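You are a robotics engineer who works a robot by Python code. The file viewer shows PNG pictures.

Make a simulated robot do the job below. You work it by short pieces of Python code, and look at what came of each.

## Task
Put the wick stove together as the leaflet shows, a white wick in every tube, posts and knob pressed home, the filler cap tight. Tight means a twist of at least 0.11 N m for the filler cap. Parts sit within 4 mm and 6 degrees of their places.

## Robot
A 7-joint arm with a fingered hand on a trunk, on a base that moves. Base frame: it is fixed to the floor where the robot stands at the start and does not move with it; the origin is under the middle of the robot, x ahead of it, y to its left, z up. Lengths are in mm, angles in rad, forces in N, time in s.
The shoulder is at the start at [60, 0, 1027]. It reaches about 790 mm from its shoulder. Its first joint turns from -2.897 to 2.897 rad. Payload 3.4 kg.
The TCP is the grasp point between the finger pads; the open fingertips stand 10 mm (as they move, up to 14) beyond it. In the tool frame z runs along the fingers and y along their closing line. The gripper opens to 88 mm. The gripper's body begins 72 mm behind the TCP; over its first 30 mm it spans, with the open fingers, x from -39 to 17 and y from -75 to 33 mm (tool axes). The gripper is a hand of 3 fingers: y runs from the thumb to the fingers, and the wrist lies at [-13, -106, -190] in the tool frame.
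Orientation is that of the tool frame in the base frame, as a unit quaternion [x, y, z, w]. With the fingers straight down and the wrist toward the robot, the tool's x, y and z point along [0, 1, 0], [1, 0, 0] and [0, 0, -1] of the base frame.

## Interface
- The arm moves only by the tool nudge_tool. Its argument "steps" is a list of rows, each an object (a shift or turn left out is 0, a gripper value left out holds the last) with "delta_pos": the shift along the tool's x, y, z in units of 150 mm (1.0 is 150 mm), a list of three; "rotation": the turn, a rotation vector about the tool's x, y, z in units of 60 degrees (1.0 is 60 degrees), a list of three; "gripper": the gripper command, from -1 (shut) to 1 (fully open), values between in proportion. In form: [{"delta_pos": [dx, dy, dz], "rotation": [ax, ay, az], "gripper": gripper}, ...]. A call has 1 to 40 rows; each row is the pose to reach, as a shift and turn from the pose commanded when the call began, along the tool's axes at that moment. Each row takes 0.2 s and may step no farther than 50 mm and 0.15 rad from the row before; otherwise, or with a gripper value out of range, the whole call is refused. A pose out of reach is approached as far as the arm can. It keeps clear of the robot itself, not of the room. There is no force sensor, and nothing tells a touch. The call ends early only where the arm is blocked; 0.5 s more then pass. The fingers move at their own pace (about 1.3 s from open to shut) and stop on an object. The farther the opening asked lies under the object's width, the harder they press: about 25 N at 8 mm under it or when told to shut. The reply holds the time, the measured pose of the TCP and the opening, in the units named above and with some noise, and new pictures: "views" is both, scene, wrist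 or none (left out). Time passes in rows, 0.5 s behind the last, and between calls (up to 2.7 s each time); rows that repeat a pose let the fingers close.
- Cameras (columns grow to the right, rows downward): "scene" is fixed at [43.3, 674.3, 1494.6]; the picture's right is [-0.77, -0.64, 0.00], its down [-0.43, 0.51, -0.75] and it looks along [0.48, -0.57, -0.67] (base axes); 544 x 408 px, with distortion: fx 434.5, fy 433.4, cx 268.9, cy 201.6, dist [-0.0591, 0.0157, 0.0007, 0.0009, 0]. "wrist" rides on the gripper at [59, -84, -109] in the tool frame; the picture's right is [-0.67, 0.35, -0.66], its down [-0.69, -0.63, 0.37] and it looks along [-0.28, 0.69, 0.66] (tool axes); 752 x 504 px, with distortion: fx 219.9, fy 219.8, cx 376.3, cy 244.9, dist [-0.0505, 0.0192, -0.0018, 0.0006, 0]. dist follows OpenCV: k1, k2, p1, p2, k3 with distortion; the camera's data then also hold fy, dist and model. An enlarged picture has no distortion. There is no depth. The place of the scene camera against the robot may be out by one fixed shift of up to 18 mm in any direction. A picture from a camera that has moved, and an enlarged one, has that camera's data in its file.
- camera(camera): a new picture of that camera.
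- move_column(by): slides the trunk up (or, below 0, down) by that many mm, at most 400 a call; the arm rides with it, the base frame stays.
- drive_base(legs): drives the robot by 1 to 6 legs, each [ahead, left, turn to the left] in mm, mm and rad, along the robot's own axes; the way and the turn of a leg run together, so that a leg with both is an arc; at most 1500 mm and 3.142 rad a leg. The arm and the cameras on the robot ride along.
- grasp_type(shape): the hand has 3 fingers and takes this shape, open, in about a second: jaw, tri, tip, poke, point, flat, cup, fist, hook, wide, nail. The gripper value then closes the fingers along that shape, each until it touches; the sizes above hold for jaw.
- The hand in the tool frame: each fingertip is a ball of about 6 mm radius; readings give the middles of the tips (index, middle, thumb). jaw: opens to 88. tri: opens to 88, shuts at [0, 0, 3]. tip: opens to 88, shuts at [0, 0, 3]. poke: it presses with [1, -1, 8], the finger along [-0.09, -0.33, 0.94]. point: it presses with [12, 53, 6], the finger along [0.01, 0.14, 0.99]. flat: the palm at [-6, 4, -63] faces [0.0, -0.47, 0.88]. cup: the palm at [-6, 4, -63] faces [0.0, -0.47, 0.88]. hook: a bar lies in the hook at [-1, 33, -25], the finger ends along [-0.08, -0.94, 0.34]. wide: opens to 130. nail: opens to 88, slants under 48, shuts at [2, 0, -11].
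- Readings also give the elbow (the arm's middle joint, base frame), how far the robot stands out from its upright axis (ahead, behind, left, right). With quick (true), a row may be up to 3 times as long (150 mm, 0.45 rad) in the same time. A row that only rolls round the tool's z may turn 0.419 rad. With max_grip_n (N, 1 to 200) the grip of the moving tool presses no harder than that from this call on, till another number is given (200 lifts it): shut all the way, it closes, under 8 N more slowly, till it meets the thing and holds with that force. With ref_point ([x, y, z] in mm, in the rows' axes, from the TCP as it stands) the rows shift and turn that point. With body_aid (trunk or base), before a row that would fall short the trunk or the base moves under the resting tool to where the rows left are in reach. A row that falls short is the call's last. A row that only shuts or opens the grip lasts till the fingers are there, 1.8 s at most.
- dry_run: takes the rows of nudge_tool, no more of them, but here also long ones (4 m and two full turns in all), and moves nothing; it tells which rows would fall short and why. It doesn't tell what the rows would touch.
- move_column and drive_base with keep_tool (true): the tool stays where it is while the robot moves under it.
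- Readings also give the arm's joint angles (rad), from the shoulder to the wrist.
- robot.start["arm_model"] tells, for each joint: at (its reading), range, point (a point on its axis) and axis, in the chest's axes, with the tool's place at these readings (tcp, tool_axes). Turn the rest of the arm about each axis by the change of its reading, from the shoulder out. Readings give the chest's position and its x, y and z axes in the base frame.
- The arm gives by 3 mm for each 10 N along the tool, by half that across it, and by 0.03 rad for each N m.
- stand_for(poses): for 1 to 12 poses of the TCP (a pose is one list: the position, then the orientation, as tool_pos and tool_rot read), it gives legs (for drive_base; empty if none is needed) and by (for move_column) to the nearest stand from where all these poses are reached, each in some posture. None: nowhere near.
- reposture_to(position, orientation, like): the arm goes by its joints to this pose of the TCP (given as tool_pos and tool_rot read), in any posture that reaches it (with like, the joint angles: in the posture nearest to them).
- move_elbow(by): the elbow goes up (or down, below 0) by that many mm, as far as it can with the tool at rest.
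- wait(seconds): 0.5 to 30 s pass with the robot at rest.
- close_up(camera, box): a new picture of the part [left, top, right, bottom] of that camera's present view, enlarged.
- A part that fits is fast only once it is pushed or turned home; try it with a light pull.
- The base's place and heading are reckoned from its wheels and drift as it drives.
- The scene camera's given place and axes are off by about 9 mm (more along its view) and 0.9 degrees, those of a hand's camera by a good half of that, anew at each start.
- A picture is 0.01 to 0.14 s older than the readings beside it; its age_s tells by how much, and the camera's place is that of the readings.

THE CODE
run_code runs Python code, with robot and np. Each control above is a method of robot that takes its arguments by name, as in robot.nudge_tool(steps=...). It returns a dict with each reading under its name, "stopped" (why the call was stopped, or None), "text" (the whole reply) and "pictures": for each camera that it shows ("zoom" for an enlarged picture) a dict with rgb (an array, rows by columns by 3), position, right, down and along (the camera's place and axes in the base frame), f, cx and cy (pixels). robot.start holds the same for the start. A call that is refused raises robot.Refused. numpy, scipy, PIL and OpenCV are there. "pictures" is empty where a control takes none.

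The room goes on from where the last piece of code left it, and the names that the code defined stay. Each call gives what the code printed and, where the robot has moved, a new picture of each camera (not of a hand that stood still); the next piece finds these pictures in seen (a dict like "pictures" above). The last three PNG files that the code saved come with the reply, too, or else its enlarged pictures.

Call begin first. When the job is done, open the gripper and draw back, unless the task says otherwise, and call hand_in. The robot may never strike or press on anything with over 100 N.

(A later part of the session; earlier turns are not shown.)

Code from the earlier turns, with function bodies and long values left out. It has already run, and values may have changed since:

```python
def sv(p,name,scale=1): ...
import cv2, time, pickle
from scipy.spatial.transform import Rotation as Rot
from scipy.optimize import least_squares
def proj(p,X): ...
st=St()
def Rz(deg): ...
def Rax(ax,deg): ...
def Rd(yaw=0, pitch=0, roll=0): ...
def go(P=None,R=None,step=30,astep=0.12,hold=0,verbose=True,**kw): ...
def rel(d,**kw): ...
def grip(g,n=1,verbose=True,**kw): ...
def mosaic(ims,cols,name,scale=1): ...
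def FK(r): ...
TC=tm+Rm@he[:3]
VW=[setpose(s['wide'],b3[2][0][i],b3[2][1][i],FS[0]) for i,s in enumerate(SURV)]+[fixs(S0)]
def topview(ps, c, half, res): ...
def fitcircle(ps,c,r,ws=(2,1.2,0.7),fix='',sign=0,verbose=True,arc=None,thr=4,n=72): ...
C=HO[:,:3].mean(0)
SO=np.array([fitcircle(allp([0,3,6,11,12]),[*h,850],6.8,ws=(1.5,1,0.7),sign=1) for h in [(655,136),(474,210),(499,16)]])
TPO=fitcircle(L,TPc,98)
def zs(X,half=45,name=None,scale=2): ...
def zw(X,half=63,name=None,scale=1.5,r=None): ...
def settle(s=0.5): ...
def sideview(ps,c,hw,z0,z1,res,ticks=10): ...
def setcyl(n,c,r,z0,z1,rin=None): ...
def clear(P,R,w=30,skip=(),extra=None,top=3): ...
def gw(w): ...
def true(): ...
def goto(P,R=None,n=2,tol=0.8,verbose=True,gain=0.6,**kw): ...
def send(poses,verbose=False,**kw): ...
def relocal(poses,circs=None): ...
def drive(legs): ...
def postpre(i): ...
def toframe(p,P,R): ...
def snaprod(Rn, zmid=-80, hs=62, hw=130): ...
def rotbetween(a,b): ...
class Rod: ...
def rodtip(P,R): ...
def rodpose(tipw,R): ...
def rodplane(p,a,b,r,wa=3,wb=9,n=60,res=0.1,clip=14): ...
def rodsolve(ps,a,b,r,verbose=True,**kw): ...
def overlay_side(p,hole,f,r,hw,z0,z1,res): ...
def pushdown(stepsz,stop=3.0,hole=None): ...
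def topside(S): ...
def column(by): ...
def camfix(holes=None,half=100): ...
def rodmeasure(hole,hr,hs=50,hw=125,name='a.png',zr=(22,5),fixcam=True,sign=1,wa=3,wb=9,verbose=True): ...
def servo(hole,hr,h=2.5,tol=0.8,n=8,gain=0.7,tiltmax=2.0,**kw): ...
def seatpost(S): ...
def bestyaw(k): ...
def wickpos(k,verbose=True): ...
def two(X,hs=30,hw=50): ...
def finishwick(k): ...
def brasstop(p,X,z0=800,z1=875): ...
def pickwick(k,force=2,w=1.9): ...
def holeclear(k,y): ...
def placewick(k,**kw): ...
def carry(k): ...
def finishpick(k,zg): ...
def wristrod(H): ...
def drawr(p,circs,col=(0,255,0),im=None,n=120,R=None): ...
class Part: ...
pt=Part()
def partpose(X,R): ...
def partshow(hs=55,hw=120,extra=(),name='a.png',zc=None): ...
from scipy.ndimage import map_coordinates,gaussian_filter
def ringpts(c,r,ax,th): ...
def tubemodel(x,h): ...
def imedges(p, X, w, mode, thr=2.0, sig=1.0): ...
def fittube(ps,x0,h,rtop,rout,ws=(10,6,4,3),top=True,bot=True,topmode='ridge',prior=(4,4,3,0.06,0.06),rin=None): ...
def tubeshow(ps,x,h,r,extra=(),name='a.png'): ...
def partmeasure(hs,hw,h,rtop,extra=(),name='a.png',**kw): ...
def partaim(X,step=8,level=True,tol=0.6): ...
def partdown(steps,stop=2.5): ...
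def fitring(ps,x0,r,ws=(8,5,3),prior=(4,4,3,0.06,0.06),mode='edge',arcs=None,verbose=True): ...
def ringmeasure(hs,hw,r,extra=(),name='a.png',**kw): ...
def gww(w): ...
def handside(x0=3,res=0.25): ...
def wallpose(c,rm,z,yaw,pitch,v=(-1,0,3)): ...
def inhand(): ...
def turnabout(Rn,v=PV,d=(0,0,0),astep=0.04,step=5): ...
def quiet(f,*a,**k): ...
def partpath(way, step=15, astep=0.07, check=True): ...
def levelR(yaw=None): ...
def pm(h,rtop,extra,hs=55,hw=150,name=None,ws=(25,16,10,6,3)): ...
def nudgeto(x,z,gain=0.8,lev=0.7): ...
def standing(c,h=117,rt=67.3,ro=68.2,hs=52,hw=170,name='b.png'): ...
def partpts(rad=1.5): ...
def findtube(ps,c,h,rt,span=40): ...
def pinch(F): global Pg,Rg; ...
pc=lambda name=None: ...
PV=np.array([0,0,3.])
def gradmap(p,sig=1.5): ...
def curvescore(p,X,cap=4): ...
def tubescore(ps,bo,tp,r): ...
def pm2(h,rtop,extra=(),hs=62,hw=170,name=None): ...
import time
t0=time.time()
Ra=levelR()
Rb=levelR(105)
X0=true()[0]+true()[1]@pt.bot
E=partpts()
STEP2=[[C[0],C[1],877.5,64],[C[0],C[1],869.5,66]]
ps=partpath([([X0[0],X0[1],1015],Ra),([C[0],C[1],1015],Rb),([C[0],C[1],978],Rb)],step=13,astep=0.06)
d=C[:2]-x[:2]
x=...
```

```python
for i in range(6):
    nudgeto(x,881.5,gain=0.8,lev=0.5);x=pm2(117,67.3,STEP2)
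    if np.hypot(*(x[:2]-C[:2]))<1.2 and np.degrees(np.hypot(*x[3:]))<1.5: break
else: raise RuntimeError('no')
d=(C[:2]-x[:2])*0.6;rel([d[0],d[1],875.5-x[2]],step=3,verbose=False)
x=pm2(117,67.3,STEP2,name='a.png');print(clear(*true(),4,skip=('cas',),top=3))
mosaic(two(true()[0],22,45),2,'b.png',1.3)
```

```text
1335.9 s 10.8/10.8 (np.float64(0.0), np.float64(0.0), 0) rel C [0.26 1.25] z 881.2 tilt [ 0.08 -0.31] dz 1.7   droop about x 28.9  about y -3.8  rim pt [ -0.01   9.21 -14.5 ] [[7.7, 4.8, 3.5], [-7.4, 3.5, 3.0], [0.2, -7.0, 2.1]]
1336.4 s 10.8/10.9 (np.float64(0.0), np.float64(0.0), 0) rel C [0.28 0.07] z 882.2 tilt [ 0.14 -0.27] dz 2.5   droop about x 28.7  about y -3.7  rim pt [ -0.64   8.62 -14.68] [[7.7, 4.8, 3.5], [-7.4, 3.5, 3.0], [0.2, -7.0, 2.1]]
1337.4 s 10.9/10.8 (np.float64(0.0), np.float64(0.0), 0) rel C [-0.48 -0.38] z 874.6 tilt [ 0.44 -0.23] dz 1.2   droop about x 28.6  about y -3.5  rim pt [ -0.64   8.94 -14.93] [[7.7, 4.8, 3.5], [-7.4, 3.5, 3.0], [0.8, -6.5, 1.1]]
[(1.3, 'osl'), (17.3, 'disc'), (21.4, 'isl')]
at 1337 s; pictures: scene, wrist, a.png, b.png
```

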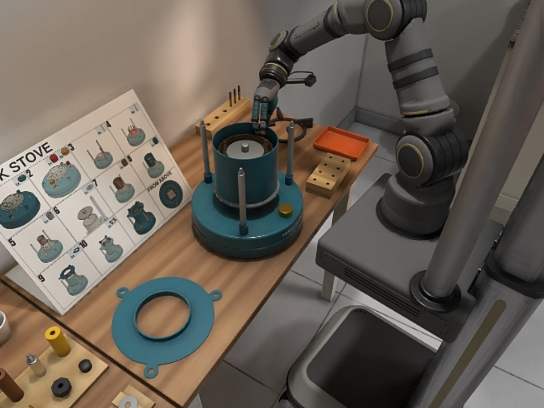

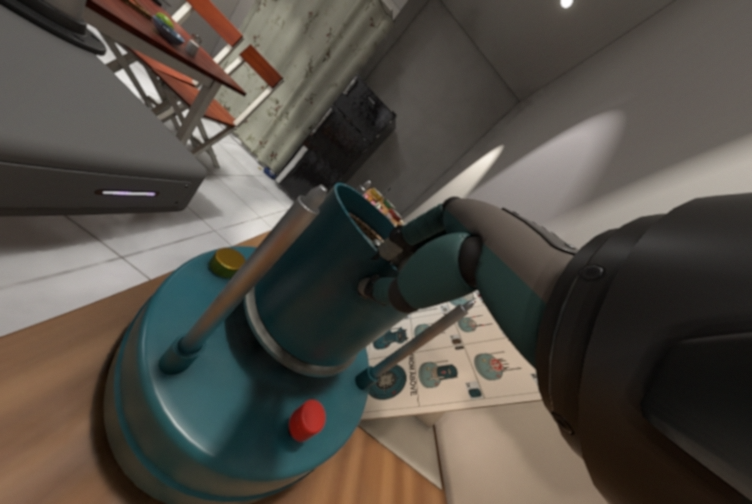

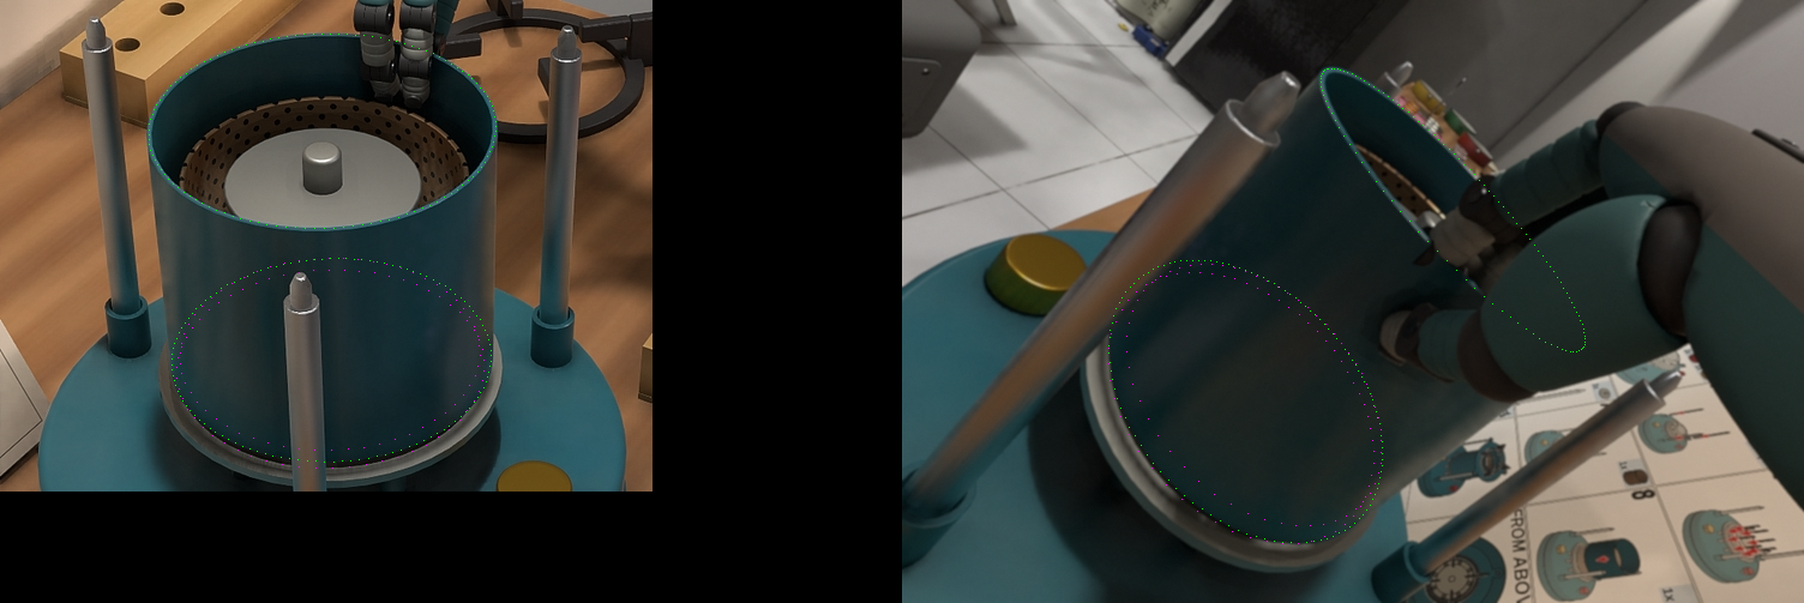

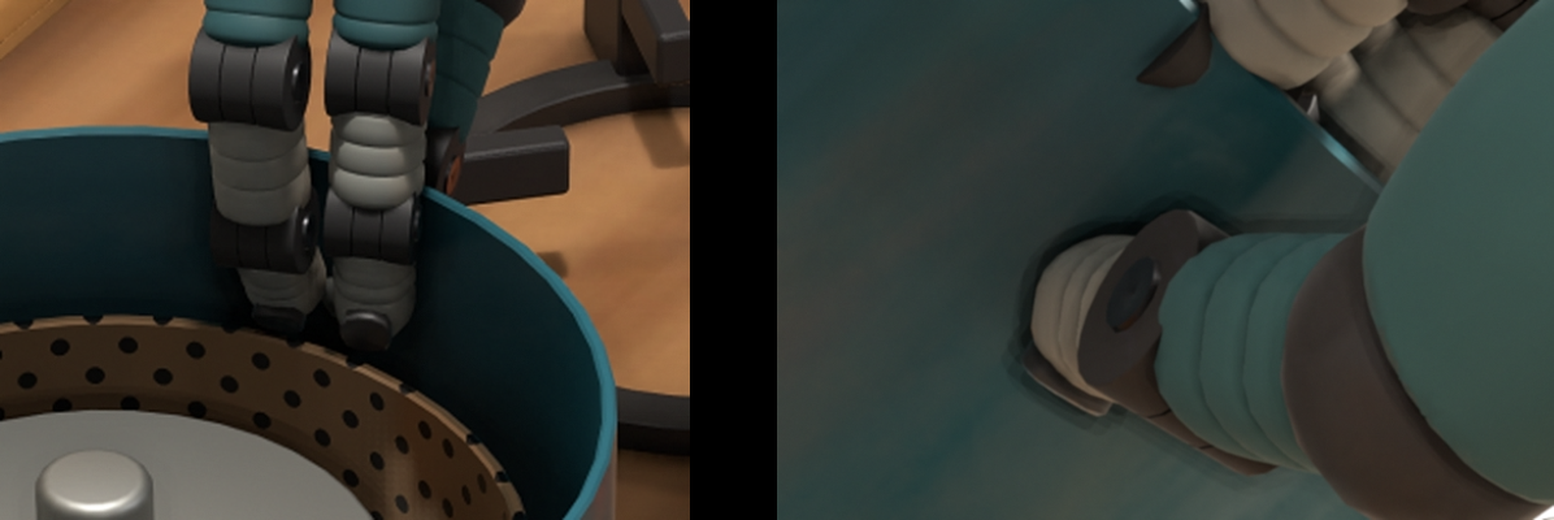

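```python
grip(gw(13),verbose=False);settle();print(st.r['fingertips'])
rel([0,0,30],step=5,verbose=False);go(st.P+[0,0,60],verbose=False);go([590,130,1075],Rd(40),verbose=False);settle()
def stackcheck(name='a.png'):
    a=zs([C[0],C[1],935],62);b=zw([C[0],C[1],945],120)
    x=fittube([a,b],np.array([C[0],C[1],869.5,0,0]),117,67.3,68.2,ws=(8,5,3));ims=tubeshow([a,b],x,117,68.2,name=None)
    xo=fitring([a,b],np.array([C[0]-0.5,C[1]+0.7,967.6,0,0]),56.6,ws=(4,3),mode='ridge')
    xd=fitring([a,b],np.array([C[0]+1,C[1],963.3,0,0]),39.3,ws=(5,3))
    mosaic([drawr(p,[[*xd[:3],39.3],[*xo[:3],56.6]],(255,0,255),im=i) for p,i in zip((a,b),ims)],2,name,1.2)
    return x
x=stackcheck()
```

```text
[[8.1, 11.7, 4.4], [-7.4, 12.6, 3.1], [0.2, -12.8, 2.2]]
code123:9: RuntimeWarning: invalid value encountered in divide
  uv=proj(p,X);t=np.gradient(uv,axis=0);t/=np.linalg.norm(t,axis=1)[:,None];n=np.stack([t[:,1],-t[:,0]],1)
tube [543.67 119.57 869.68] rel C [ 1.54 -0.73] tilt [-0.87  0.2 ] med [(138, 0.33), (39, 0.64), (85, 0.29)]
ring [541.93 121.04 969.32] rel C [-0.2   0.73] tilt [ 1.01 -1.6 ] med [(88, 0.28), (133, 0.3)]
ring [544.02 119.32 962.66] rel C [ 1.89 -0.99] tilt [-0.51  0.08] med [(134, 0.25), (111, 0.31)]
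at 1345 s; pictures: scene, wrist, a.png
```

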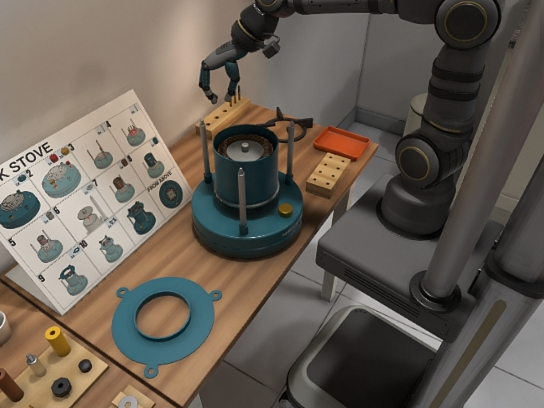

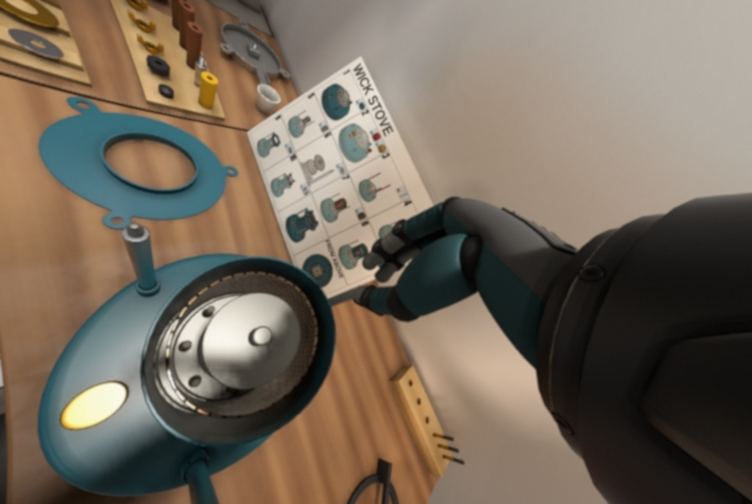

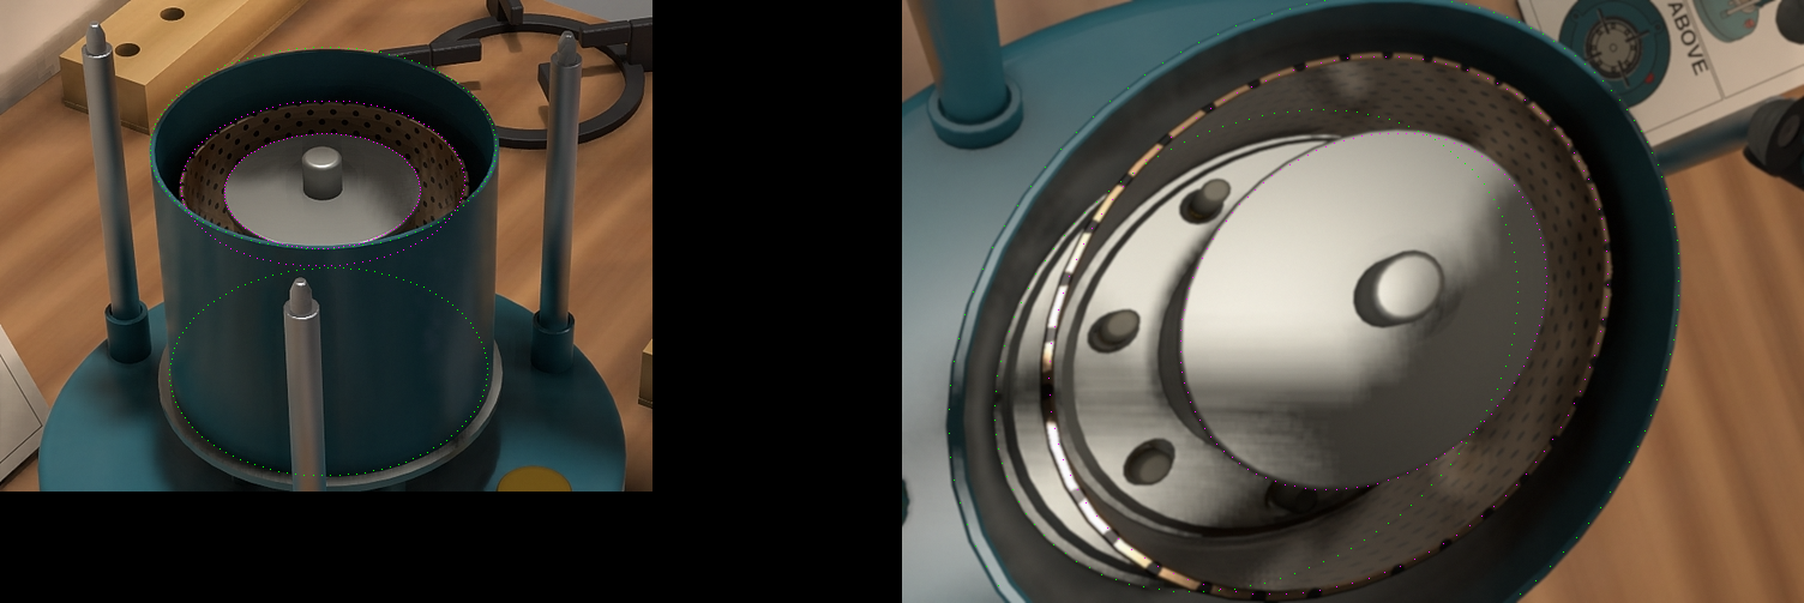

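```python
setcyl('cas',C,68.2,869,986.7,66.4)
a=zs([C[0],C[1],975],42)
im=drawr(a,[[541.3,121.25,968.0,56.6]],n=90);im=drawr(a,[[C[0],C[1],986.5,67.3]],(255,0,255),im=im,n=90)
sv((255*(im/255.)**0.7).astype(np.uint8),'a.png',2.6)
```

```text
at 1345 s; pictures: a.png
```

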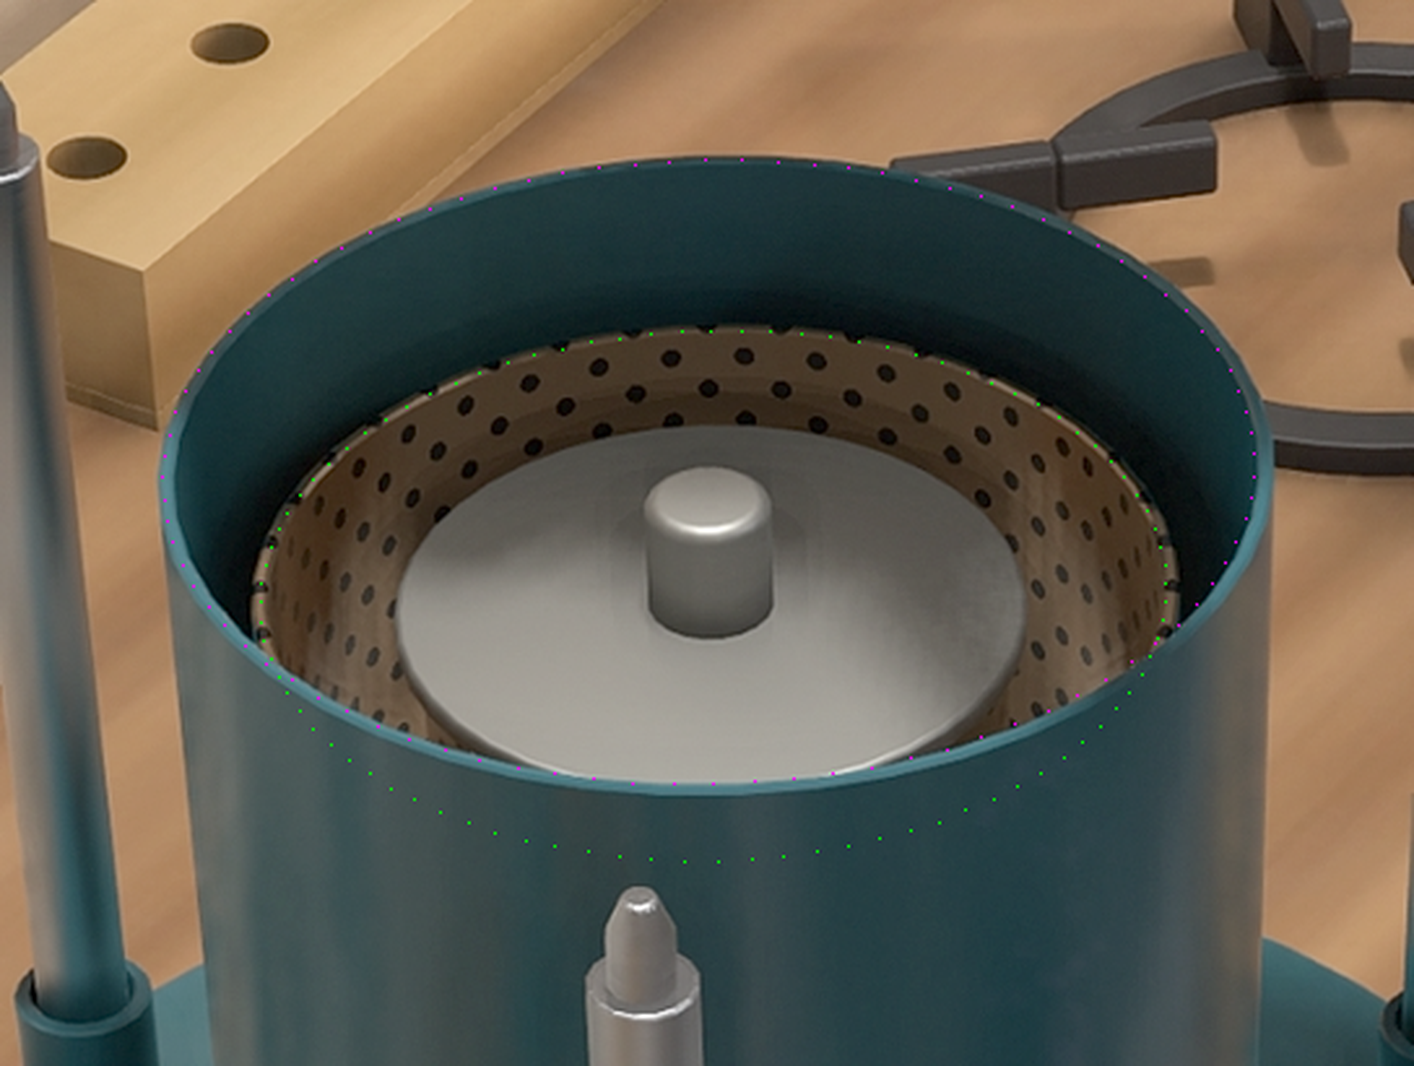

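```python
go([600,60,1080],Rd(35),verbose=False)
drive([[-108,0,0]]);drive([[0,215,0]])
CIR=[np.array([C[0],C[1],869.5,74.0])]
relocal([([560,150,1070],Rd(20)),([550,230,1060],Rd(35))],circs=[])
sv(VW[-1]['rgb'],'a.png',1)
```

```text
None [41.4, -27.4, 0.002]
after drive t 1348.5 P [ 495.19   64.15 1080.39] dev [0.89 4.18 1.44] aerr [ 0.73 -0.52 -0.33] w 13.7 stop None
None [45.6, 180.3, 0.003]
after drive t 1351.0 P [ 495.99  273.43 1081.44] dev [0.89 4.18 1.44] aerr [ 0.73 -0.52 -0.33] w 13.7 stop None
view 40
loc [-2.62  1.72 -0.25 -0.    0.06 -0.03] nleaf 96 nedge 0 med 0.28
view 41
loc [-2.32  1.59  0.27 -0.03  0.08 -0.03] nleaf 58 nedge 0 med 0.36
dth [-0.03 -0.03] res [[-0.14  0.07 -0.26]
 [ 0.14 -0.07  0.26]]
relocal t 1355.3 P [ 547.2   235.35 1062.06] dev [-0.35  3.75  2.05] aerr [ 0.64 -0.27 -0.65] w 13.7 stop None
at 1355 s; pictures: scene, wrist, a.png
```

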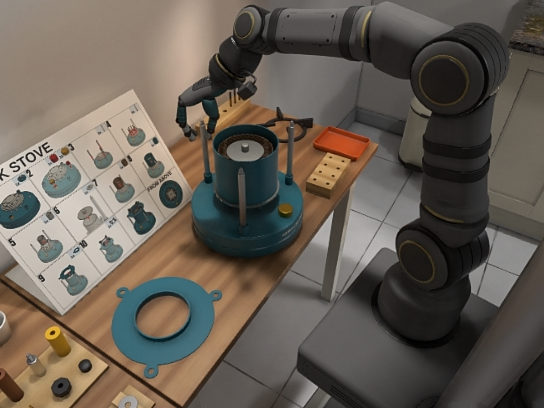

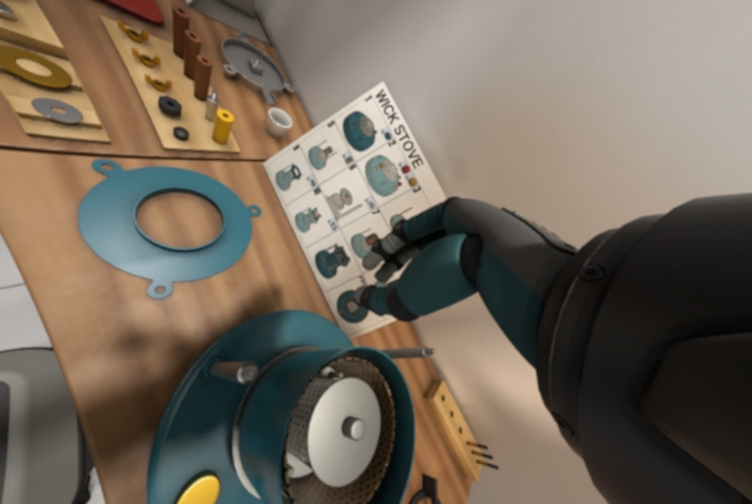

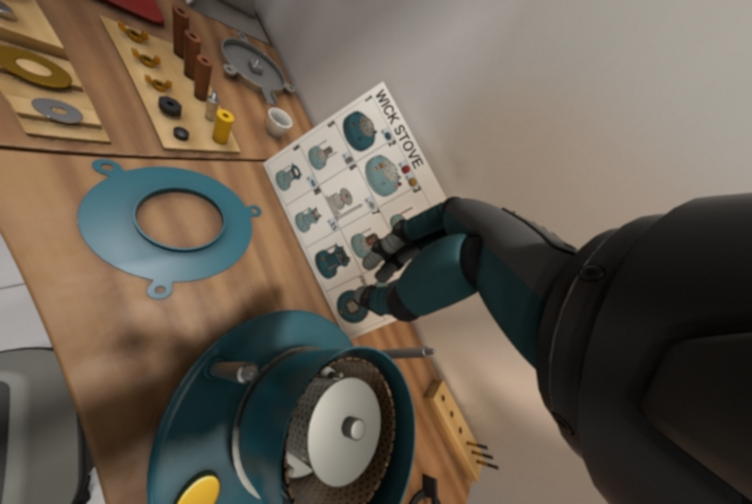

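```python
R=Rd(38);st.r=robot.grasp_type(shape='wide');st.g=1;grip(gww(122),verbose=False)
goto([C[0],C[1],1050],R,step=25)
ims=[]
for s in SO:
    X=np.array([s[0],s[1],995]);a=zs(X,16);b=zw(X,40)
    ims+=[sideview(p,X,14,975,1012,0.1,ticks=5) for p in (a,b)]
mosaic(ims,6,'a.png',1.1)
go([TPO[0],TPO[1],1050],R,verbose=False);goto([TPO[0],TPO[1],830],R,step=25)
a=zs([TPO[0],TPO[1],765],72);b=zw([TPO[0],TPO[1],765],170)
EA=np.radians([7.9,127.5,-112.4]);EARS=[np.array([TPO[0]+112*np.cos(t),TPO[1]+112*np.sin(t),763,5.2]) for t in EA]
mosaic([drawr(p,EARS,n=16,im=drawr(p,[TPO,[*TPO[:2],779,55.5],[*TPO[:2],779,52]])) for p in (a,b)],2,'b.png',1.2)
```

```text
at [ 542.6   120.13 1050.21] miss [ 0.47 -0.18  0.21] off [0.05 5.19 0.1 ] aerr [ 0.61 -0.38 -0.43] w 121.4
at [487.73 434.14 830.03] miss [ 0.41 -0.21  0.03] off [1.73 6.63 1.81] aerr [ 0.59 -0.43 -0.4 ] w 121.4
at 1367 s; pictures: scene, wrist, a.png, b.png
```

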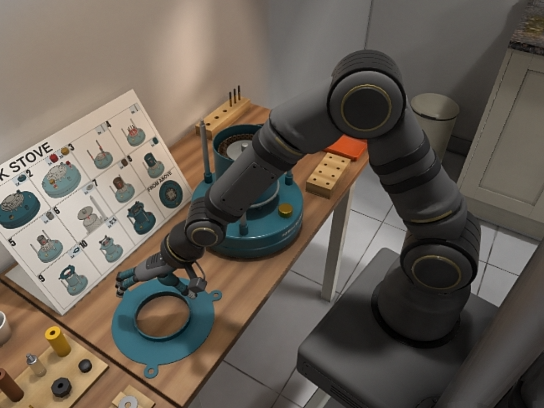

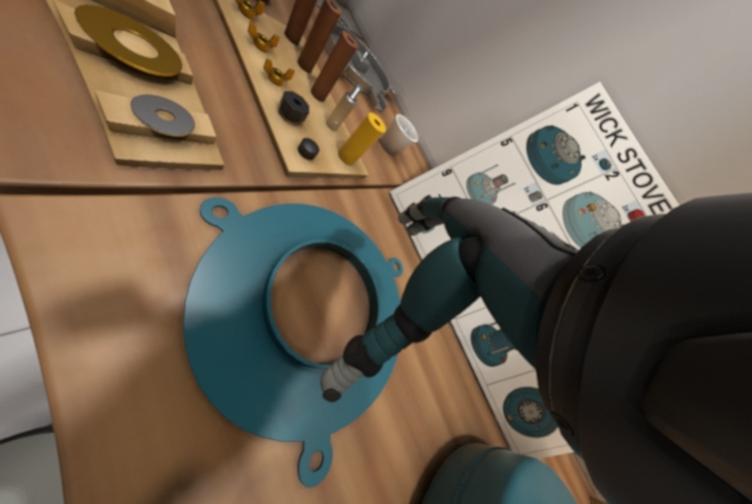

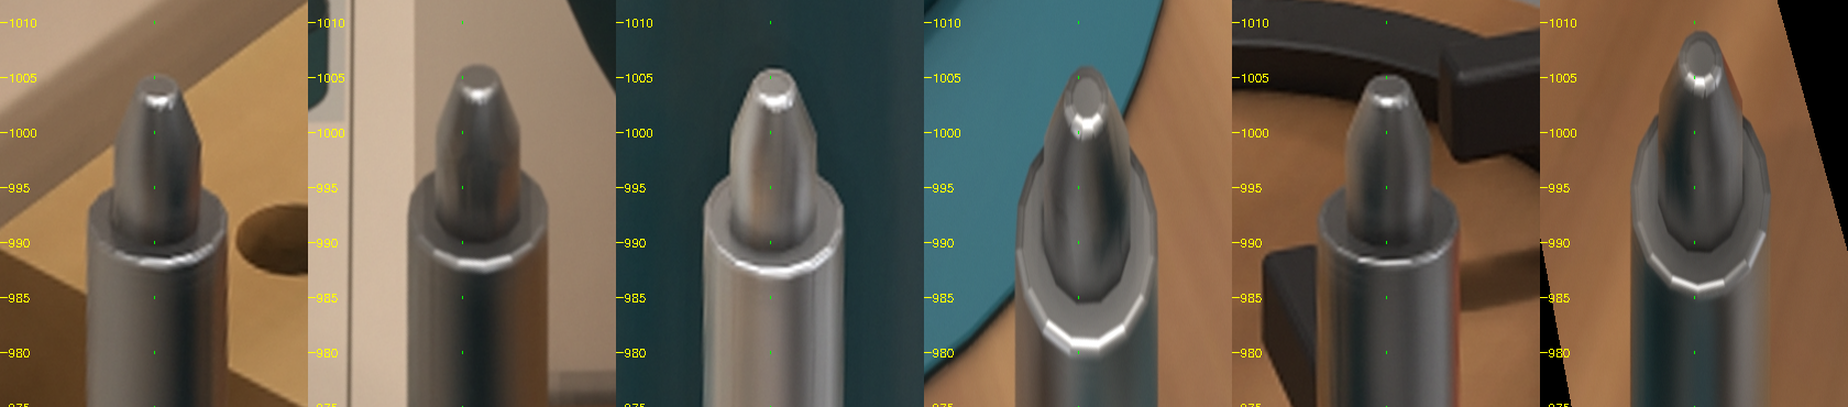

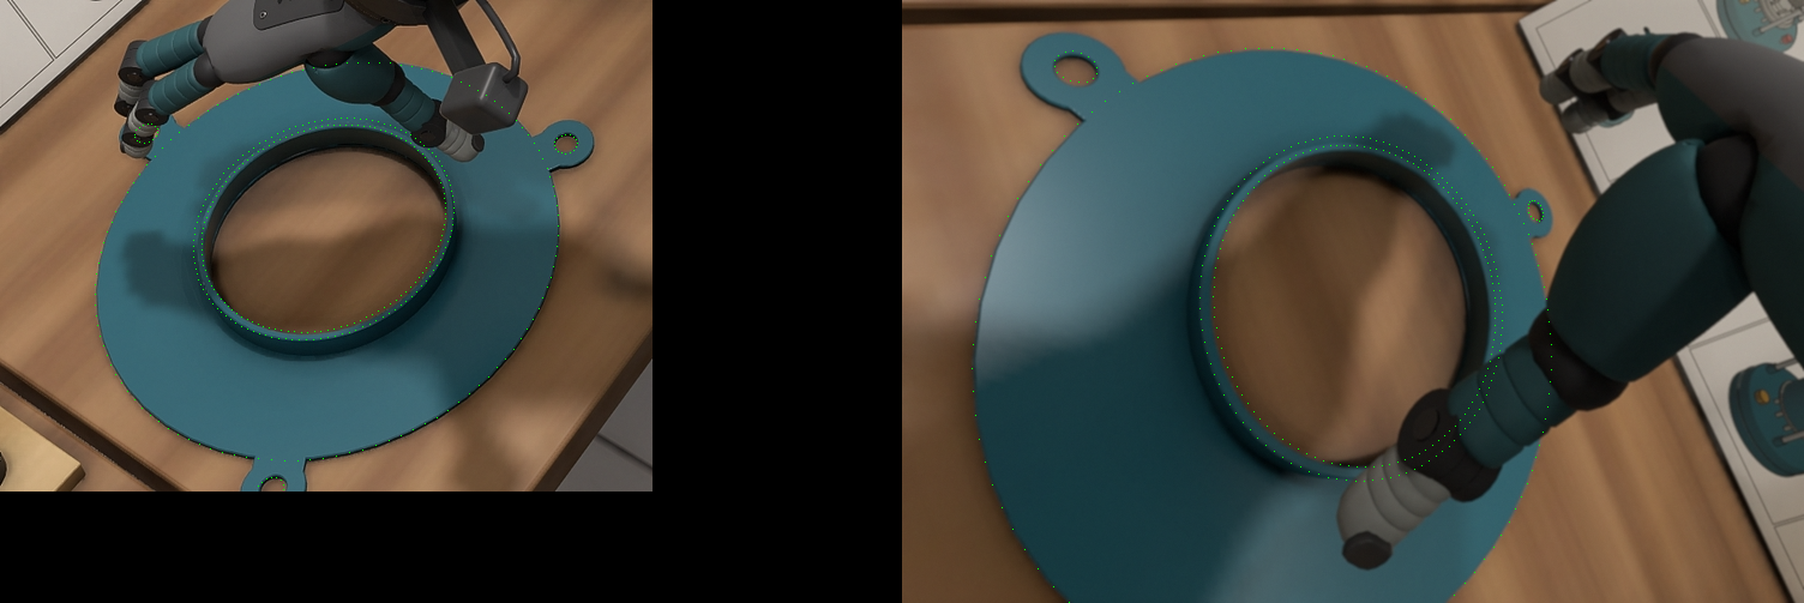

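```python
a=zs([TPO[0],TPO[1],770],42);b=zw([TPO[0],TPO[1],770],85)
for z,r in ((776,54.5),(776,51.3)):
    fitcircle([a,b],[*TPO[:2],z],r,ws=(1.6,1.2,0.8))
ims=[np.concatenate([topview([p],[*TPO[:2],z],62,0.25) for z in (773,775,777)],1) for p in (a,b)]
for im in ims:
    for k in range(3):
        for r in (51,55): cv2.circle(im,(int(62/0.25)+k*496,int(62/0.25)),int(r/0.25),(255,255,0),1)
mosaic([(255*(i/255.)**0.7).astype(np.uint8) for i in ims],1,'a.png',1.2)
```

```text
circle [487.59 433.68 775.49  54.8 ] n 118 med 0.14
circle [487.57 433.62 775.49  51.89] n 128 med 0.1
at 1367 s; pictures: a.png
```

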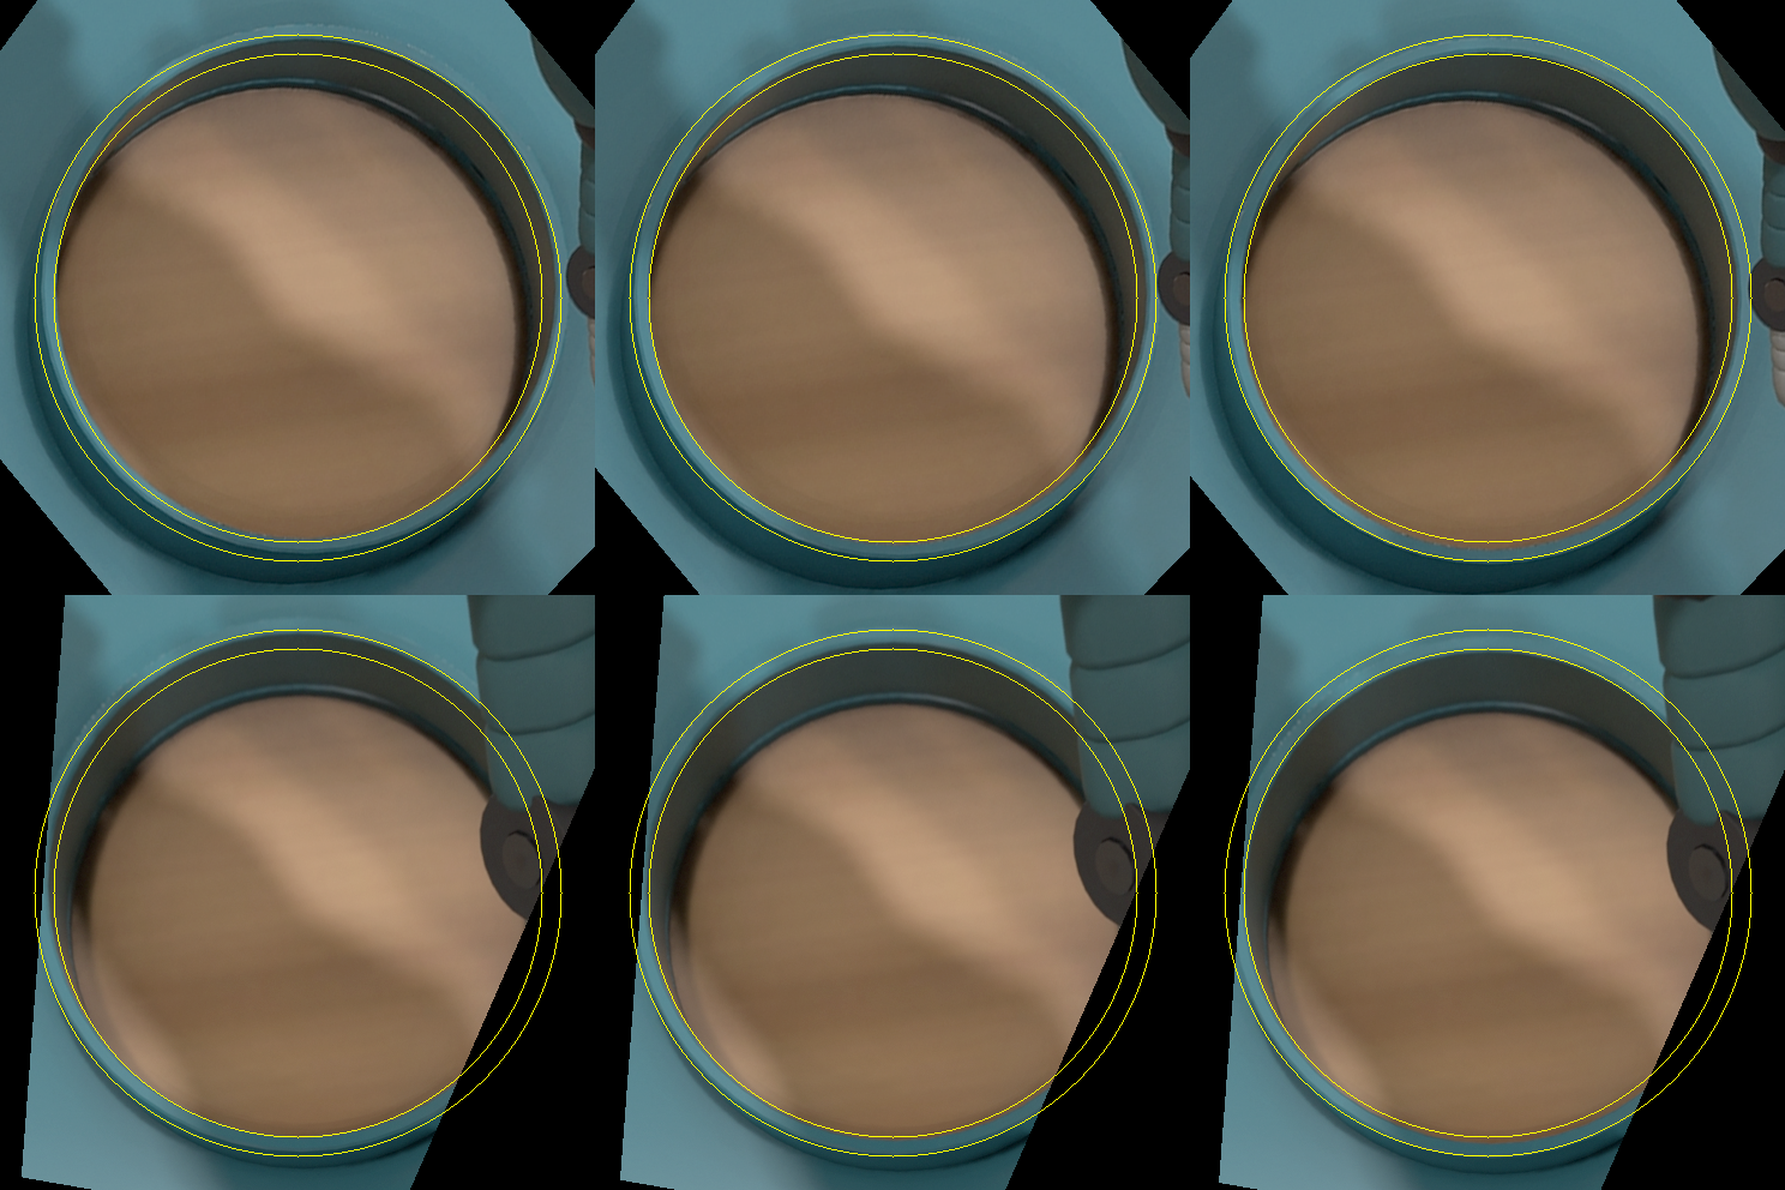

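```python
TPO=np.array([487.5,433.9,763,99.7])
T=np.array([TPO[0],TPO[1],767.8])-R@np.array([-1,-0.3,0])
goto(T+[0,0,20],R,step=12,verbose=False);goto(T,R,step=5,tol=0.6)
grip(gww(90),max_grip_n=15,verbose=False);settle(1.0);Pg,Rg=true();print(Pg,Pg-st.P,st.r['width'],st.r['fingertips'])
mosaic([cv2.resize(handside(),None,fx=1,fy=1)]+two(Pg+Rg@np.array([0,-55,0]),20,45)[1:],2,'b.png',1.2)
# plate pose: centre of the top face, axes
def platepts(x):
    return Rot.from_rotvec([-x[4],x[3],0]).as_matrix()@Rz(np.degrees(x[5]))
PL=[(np.array([0,0,0.]),99.7,160),(np.array([0,0,12.5]),51.9,90)]+[(np.array([112*np.cos(t),112*np.sin(t),0]),5.2,28) for t in np.radians([7.7,127.7,-112.3])]
def platecurves(x):
    Q=platepts(x);out=[]
    for c,r,n in PL:
        th=np.linspace(0,2*np.pi,n);out.append(x[:3]+(c+np.stack([r*np.cos(th),r*np.sin(th),0*th],1))@Q.T)
    return out
def fitplate(ps,x0,ws=(10,6,4,3),prior=(5,5,4,0.08,0.08,0.06),curves=platecurves,wt=(1,1,2,2,2),thr=3):
    x=np.array(x0,float)
    for w in ws:
        obs=[];cs=curves(x)
        for p in ps:
            for k,X in enumerate(cs):
                sc=np.linalg.norm(p['position']-X[0])/p['f']
                if ((X-p['position'])@p['along']).min()<10: continue
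                q,n,ok=imedges(p,X,min(w,2.5/sc) if len(X)<40 else w,'edge',thr=thr)
                if ok.sum()>3: obs.append((p,k,ok,q[ok],n[ok],sc))
        def f(x,split=False):
            cs=curves(x);e=[((proj(p,cs[k][ok])-q)*n).sum(1)*sc/0.3*wt[k] for p,k,ok,q,n,sc in obs]
            if split: return e
            return np.concatenate(e+[(x-x0)/prior])
        x=least_squares(f,x,loss='cauchy').x
    fitplate.med=np.median(abs(np.concatenate(f(x,True))))*0.3
    return x
def plateim(p,x,curves=platecurves):
    im=p['rgb'].copy()
    for X in curves(x):
        for u in proj(p,X):
            if abs(u).max()<5000: cv2.circle(im,(int(round(u[0])),int(round(u[1]))),0,(0,255,0),-1)
    return im
def platex():
    P,R=true();Q=R@pt.Q;return np.array([*(P+R@pt.top),Q[0,2],Q[1,2],np.arctan2(Q[1,0]-Q[0,1],Q[0,0]+Q[1,1])])
def platemeasure(hs=80,hw=215,name='a.png',curves=platecurves,**kw):
    P,R=true();x0=platex();a=zs(x0[:3],hs);b=zw(x0[:3]+(P+R@TC-x0[:3])*[0.25,0.25,0],hw)
    x=fitplate([a,b],x0,curves=curves,**kw);pt.top=R.T@(x[:3]-P);pt.Q=R.T@platepts(x);pt.bot=pt.top-pt.Q[:,2]*3
    print(st.r['t'],'centre',x[:3],'relC',x[:2]-C[:2],'tilt',np.degrees(x[3:5]),'yaw %.2f'%np.degrees(x[5]),'med %.2f'%fitplate.med,'inhand',pt.top,'dz %.1f'%(P-st.P)[2],st.r['width'],st.r['fingertips'])
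    if name: mosaic([plateim(p,x,curves) for p in (a,b)],2,name,1.2)
    platemeasure.ps=(a,b);return x
pt.top=Rg.T@(np.array([*TPO[:2],763])-Pg);pt.Q=Rg.T.copy()
x=platemeasure()
for i in range(2):
    rel([0,0,4],step=2,verbose=False);x=platemeasure()
for i in range(3):
    settle(2);x=platemeasure()
```

```text
at [487.89 435.16 768.46] miss [0.76 0.28 0.66] off [3.54 8.94 2.54] aerr [ 0.6  -0.41 -0.38] w 121.4
[487.32 434.3  770.02] [4.17 8.9  4.44] 103.2 [[5.1, 55.7, -1.9], [-9.7, 57.0, -1.3], [-0.5, -58.9, -5.4]]
1374.7 centre [487.81 433.52 762.66] relC [-54.32 313.22] tilt [ 0.06 -0.1 ] yaw 0.11 med 0.31 inhand [-0.93 -0.21  7.36] dz 4.4 103.2 [[5.1, 55.7, -1.9], [-9.7, 57.0, -1.3], [-0.5, -58.9, -5.4]]
1375.5 centre [486.77 433.86 763.09] relC [-55.36 313.55] tilt [ 0.3  -0.16] yaw 0.06 med 0.33 inhand [-0.45 -1.46  7.31] dz 0.8 103.1 [[5.1, 55.7, -1.9], [-9.7, 57.0, -1.3], [-0.5, -58.9, -5.4]]
1376.3 centre [486.75 433.25 766.95] relC [-55.38 312.94] tilt [-0.6   1.49] yaw 0.00 med 0.29 inhand [-0.62 -1.05  7.74] dz 1.1 103.1 [[5.1, 55.7, -1.9], [-9.7, 57.0, -1.3], [-0.5, -58.9, -5.4]]
1378.3 centre [486.47 433.52 766.84] relC [-55.66 313.21] tilt [-0.27  1.1 ] yaw 0.10 med 0.32 inhand [-0.21 -1.14  7.82] dz 1.1 103.4 [[5.1, 55.7, -1.9], [-9.7, 57.0, -1.3], [-0.5, -58.9, -5.4]]
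1380.3 centre [486.46 433.57 766.83] relC [-55.67 313.26] tilt [-0.29  1.14] yaw 0.16 med 0.31 inhand [-0.16 -1.12  7.84] dz 1.1 103.4 [[5.1, 55.7, -1.9], [-9.0, 56.9, 0.2], [-0.5, -58.9, -5.4]]
1382.3 centre [485.44 434.09 766.91] relC [-56.69 313.78] tilt [0.29 0.22] yaw -0.68 med 0.28 inhand [ 0.41 -1.65  7.75] dz 1.1 103.8 [[5.4, 56.1, -1.3], [-9.0, 56.9, 0.2], [2.4, -60.0, -3.4]]
at 1382 s; pictures: scene, wrist, b.png, a.png
```

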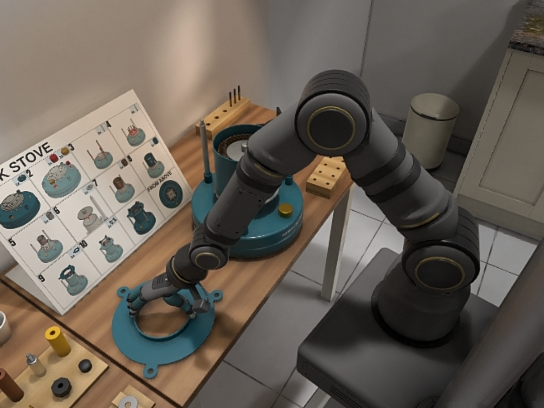

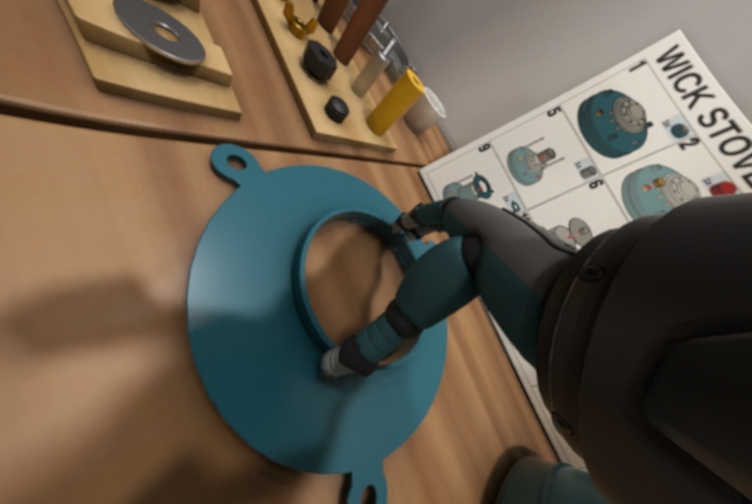

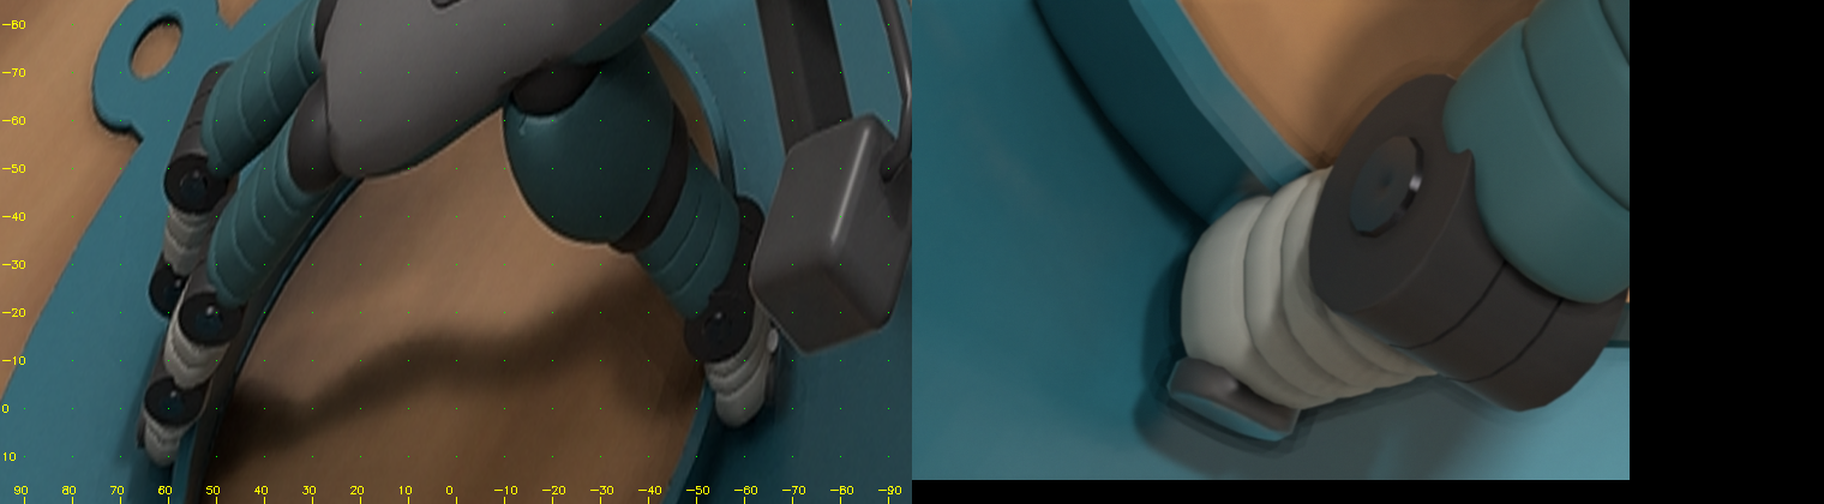

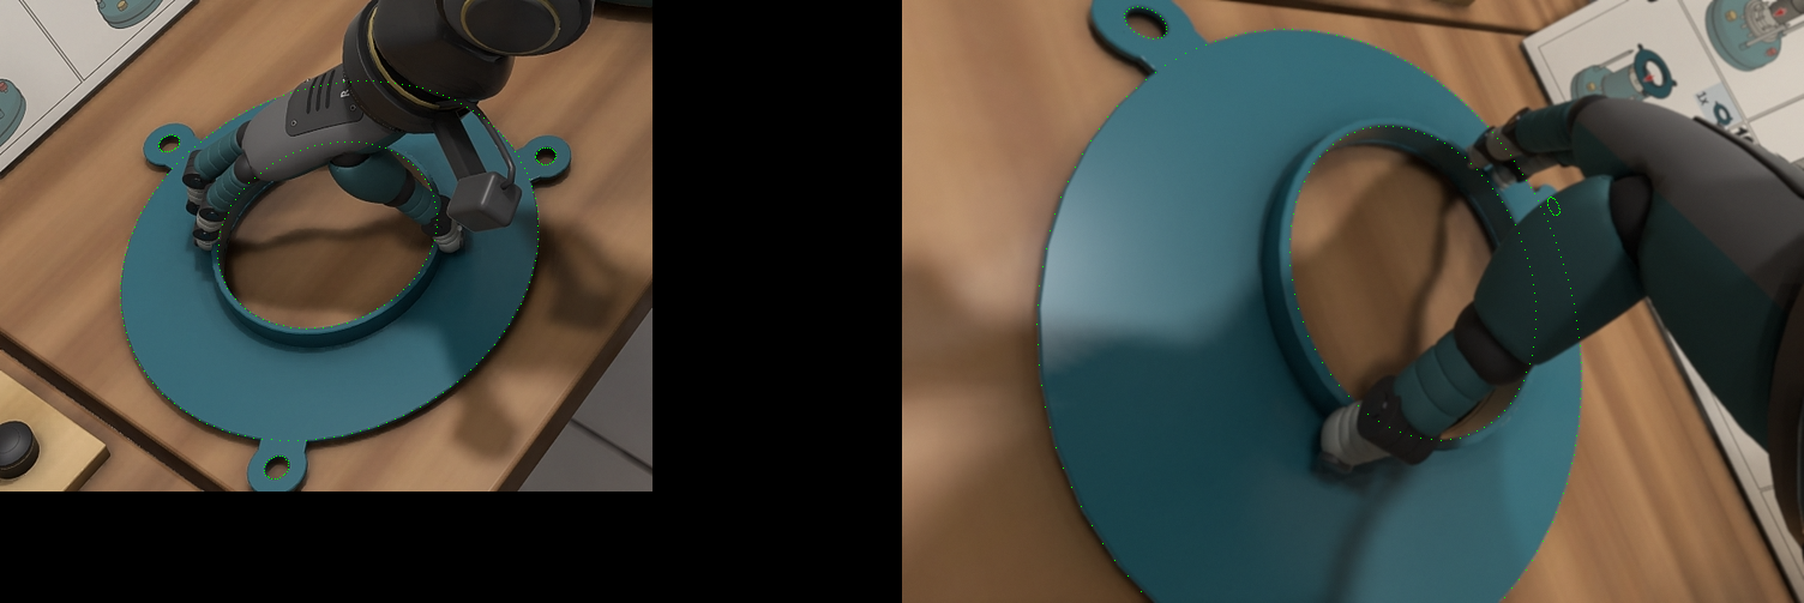

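```python
def depth():
    out=[]
    for t in st.r['fingertips']:
        v=pt.Q.T@(np.array(t)-pt.top);out.append((round(float(np.hypot(*v[:2])),1),round(float(v[2]),1)))
    print('   tips (r, height over plate):',out)
depth()
rel([0,0,-4],step=2,verbose=False)
grip(gww(90),max_grip_n=3,verbose=False);settle(1.0)
turnabout(Rd(38,2),v=np.array([0,0,0.]));x=platemeasure(name=None);depth()
for i in range(3):
    rel([0,0,-2],step=2,verbose=False);x=platemeasure(name=None);depth()
mosaic([handside()]+two(true()[0]+true()[1]@np.array([0,-55,0]),20,45)[1:],2,'b.png',1.2)
```

```text
tips (r, height over plate): [(57.8, 10.2), (59.2, 8.6), (58.6, 10.0)]
1385.5 centre [486.58 434.64 762.88] relC [-55.55 314.33] tilt [ 0.1  -0.17] yaw 0.34 med 0.36 inhand [ 0.37 -1.4   9.16] dz 2.5 104.1 [[4.6, 57.3, -2.1], [-9.5, 58.3, -0.3], [0.3, -60.2, -4.3]]
   tips (r, height over plate): [(58.3, 13.9), (60.0, 12.1), (59.3, 10.8)]
1386.0 centre [486.67 434.63 763.01] relC [-55.46 314.32] tilt [ 0.12 -0.13] yaw 0.27 med 0.32 inhand [-0.1  -0.83  8.71] dz 4.2 104.1 [[5.3, 58.4, -1.6], [-7.6, 57.7, 0.6], [0.3, -60.2, -4.3]]
   tips (r, height over plate): [(59.0, 13.0), (58.6, 10.7), (59.9, 10.3)]
1386.8 centre [486.46 434.77 762.69] relC [-55.66 314.46] tilt [-0.08  0.52] yaw 0.09 med 0.32 inhand [ 0.1  -0.82  7.32] dz 4.5 106.6 [[5.2, 57.6, -3.8], [-8.8, 58.2, -0.9], [0.3, -60.2, -4.3]]
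   tips (r, height over plate): [(58.0, 14.1), (59.2, 11.0), (59.9, 8.7)]
1387.3 centre [485.65 434.99 763.5 ] relC [-56.48 314.68] tilt [-0.16  0.61] yaw 0.08 med 0.33 inhand [ 0.27 -1.05  5.71] dz 5.7 107.0 [[5.2, 57.6, -3.8], [-9.6, 57.8, -1.4], [0.3, -60.2, -4.3]]
   tips (r, height over plate): [(58.3, 12.4), (59.3, 9.8), (59.6, 7.1)]
at 1387 s; pictures: scene, wrist, b.png
```

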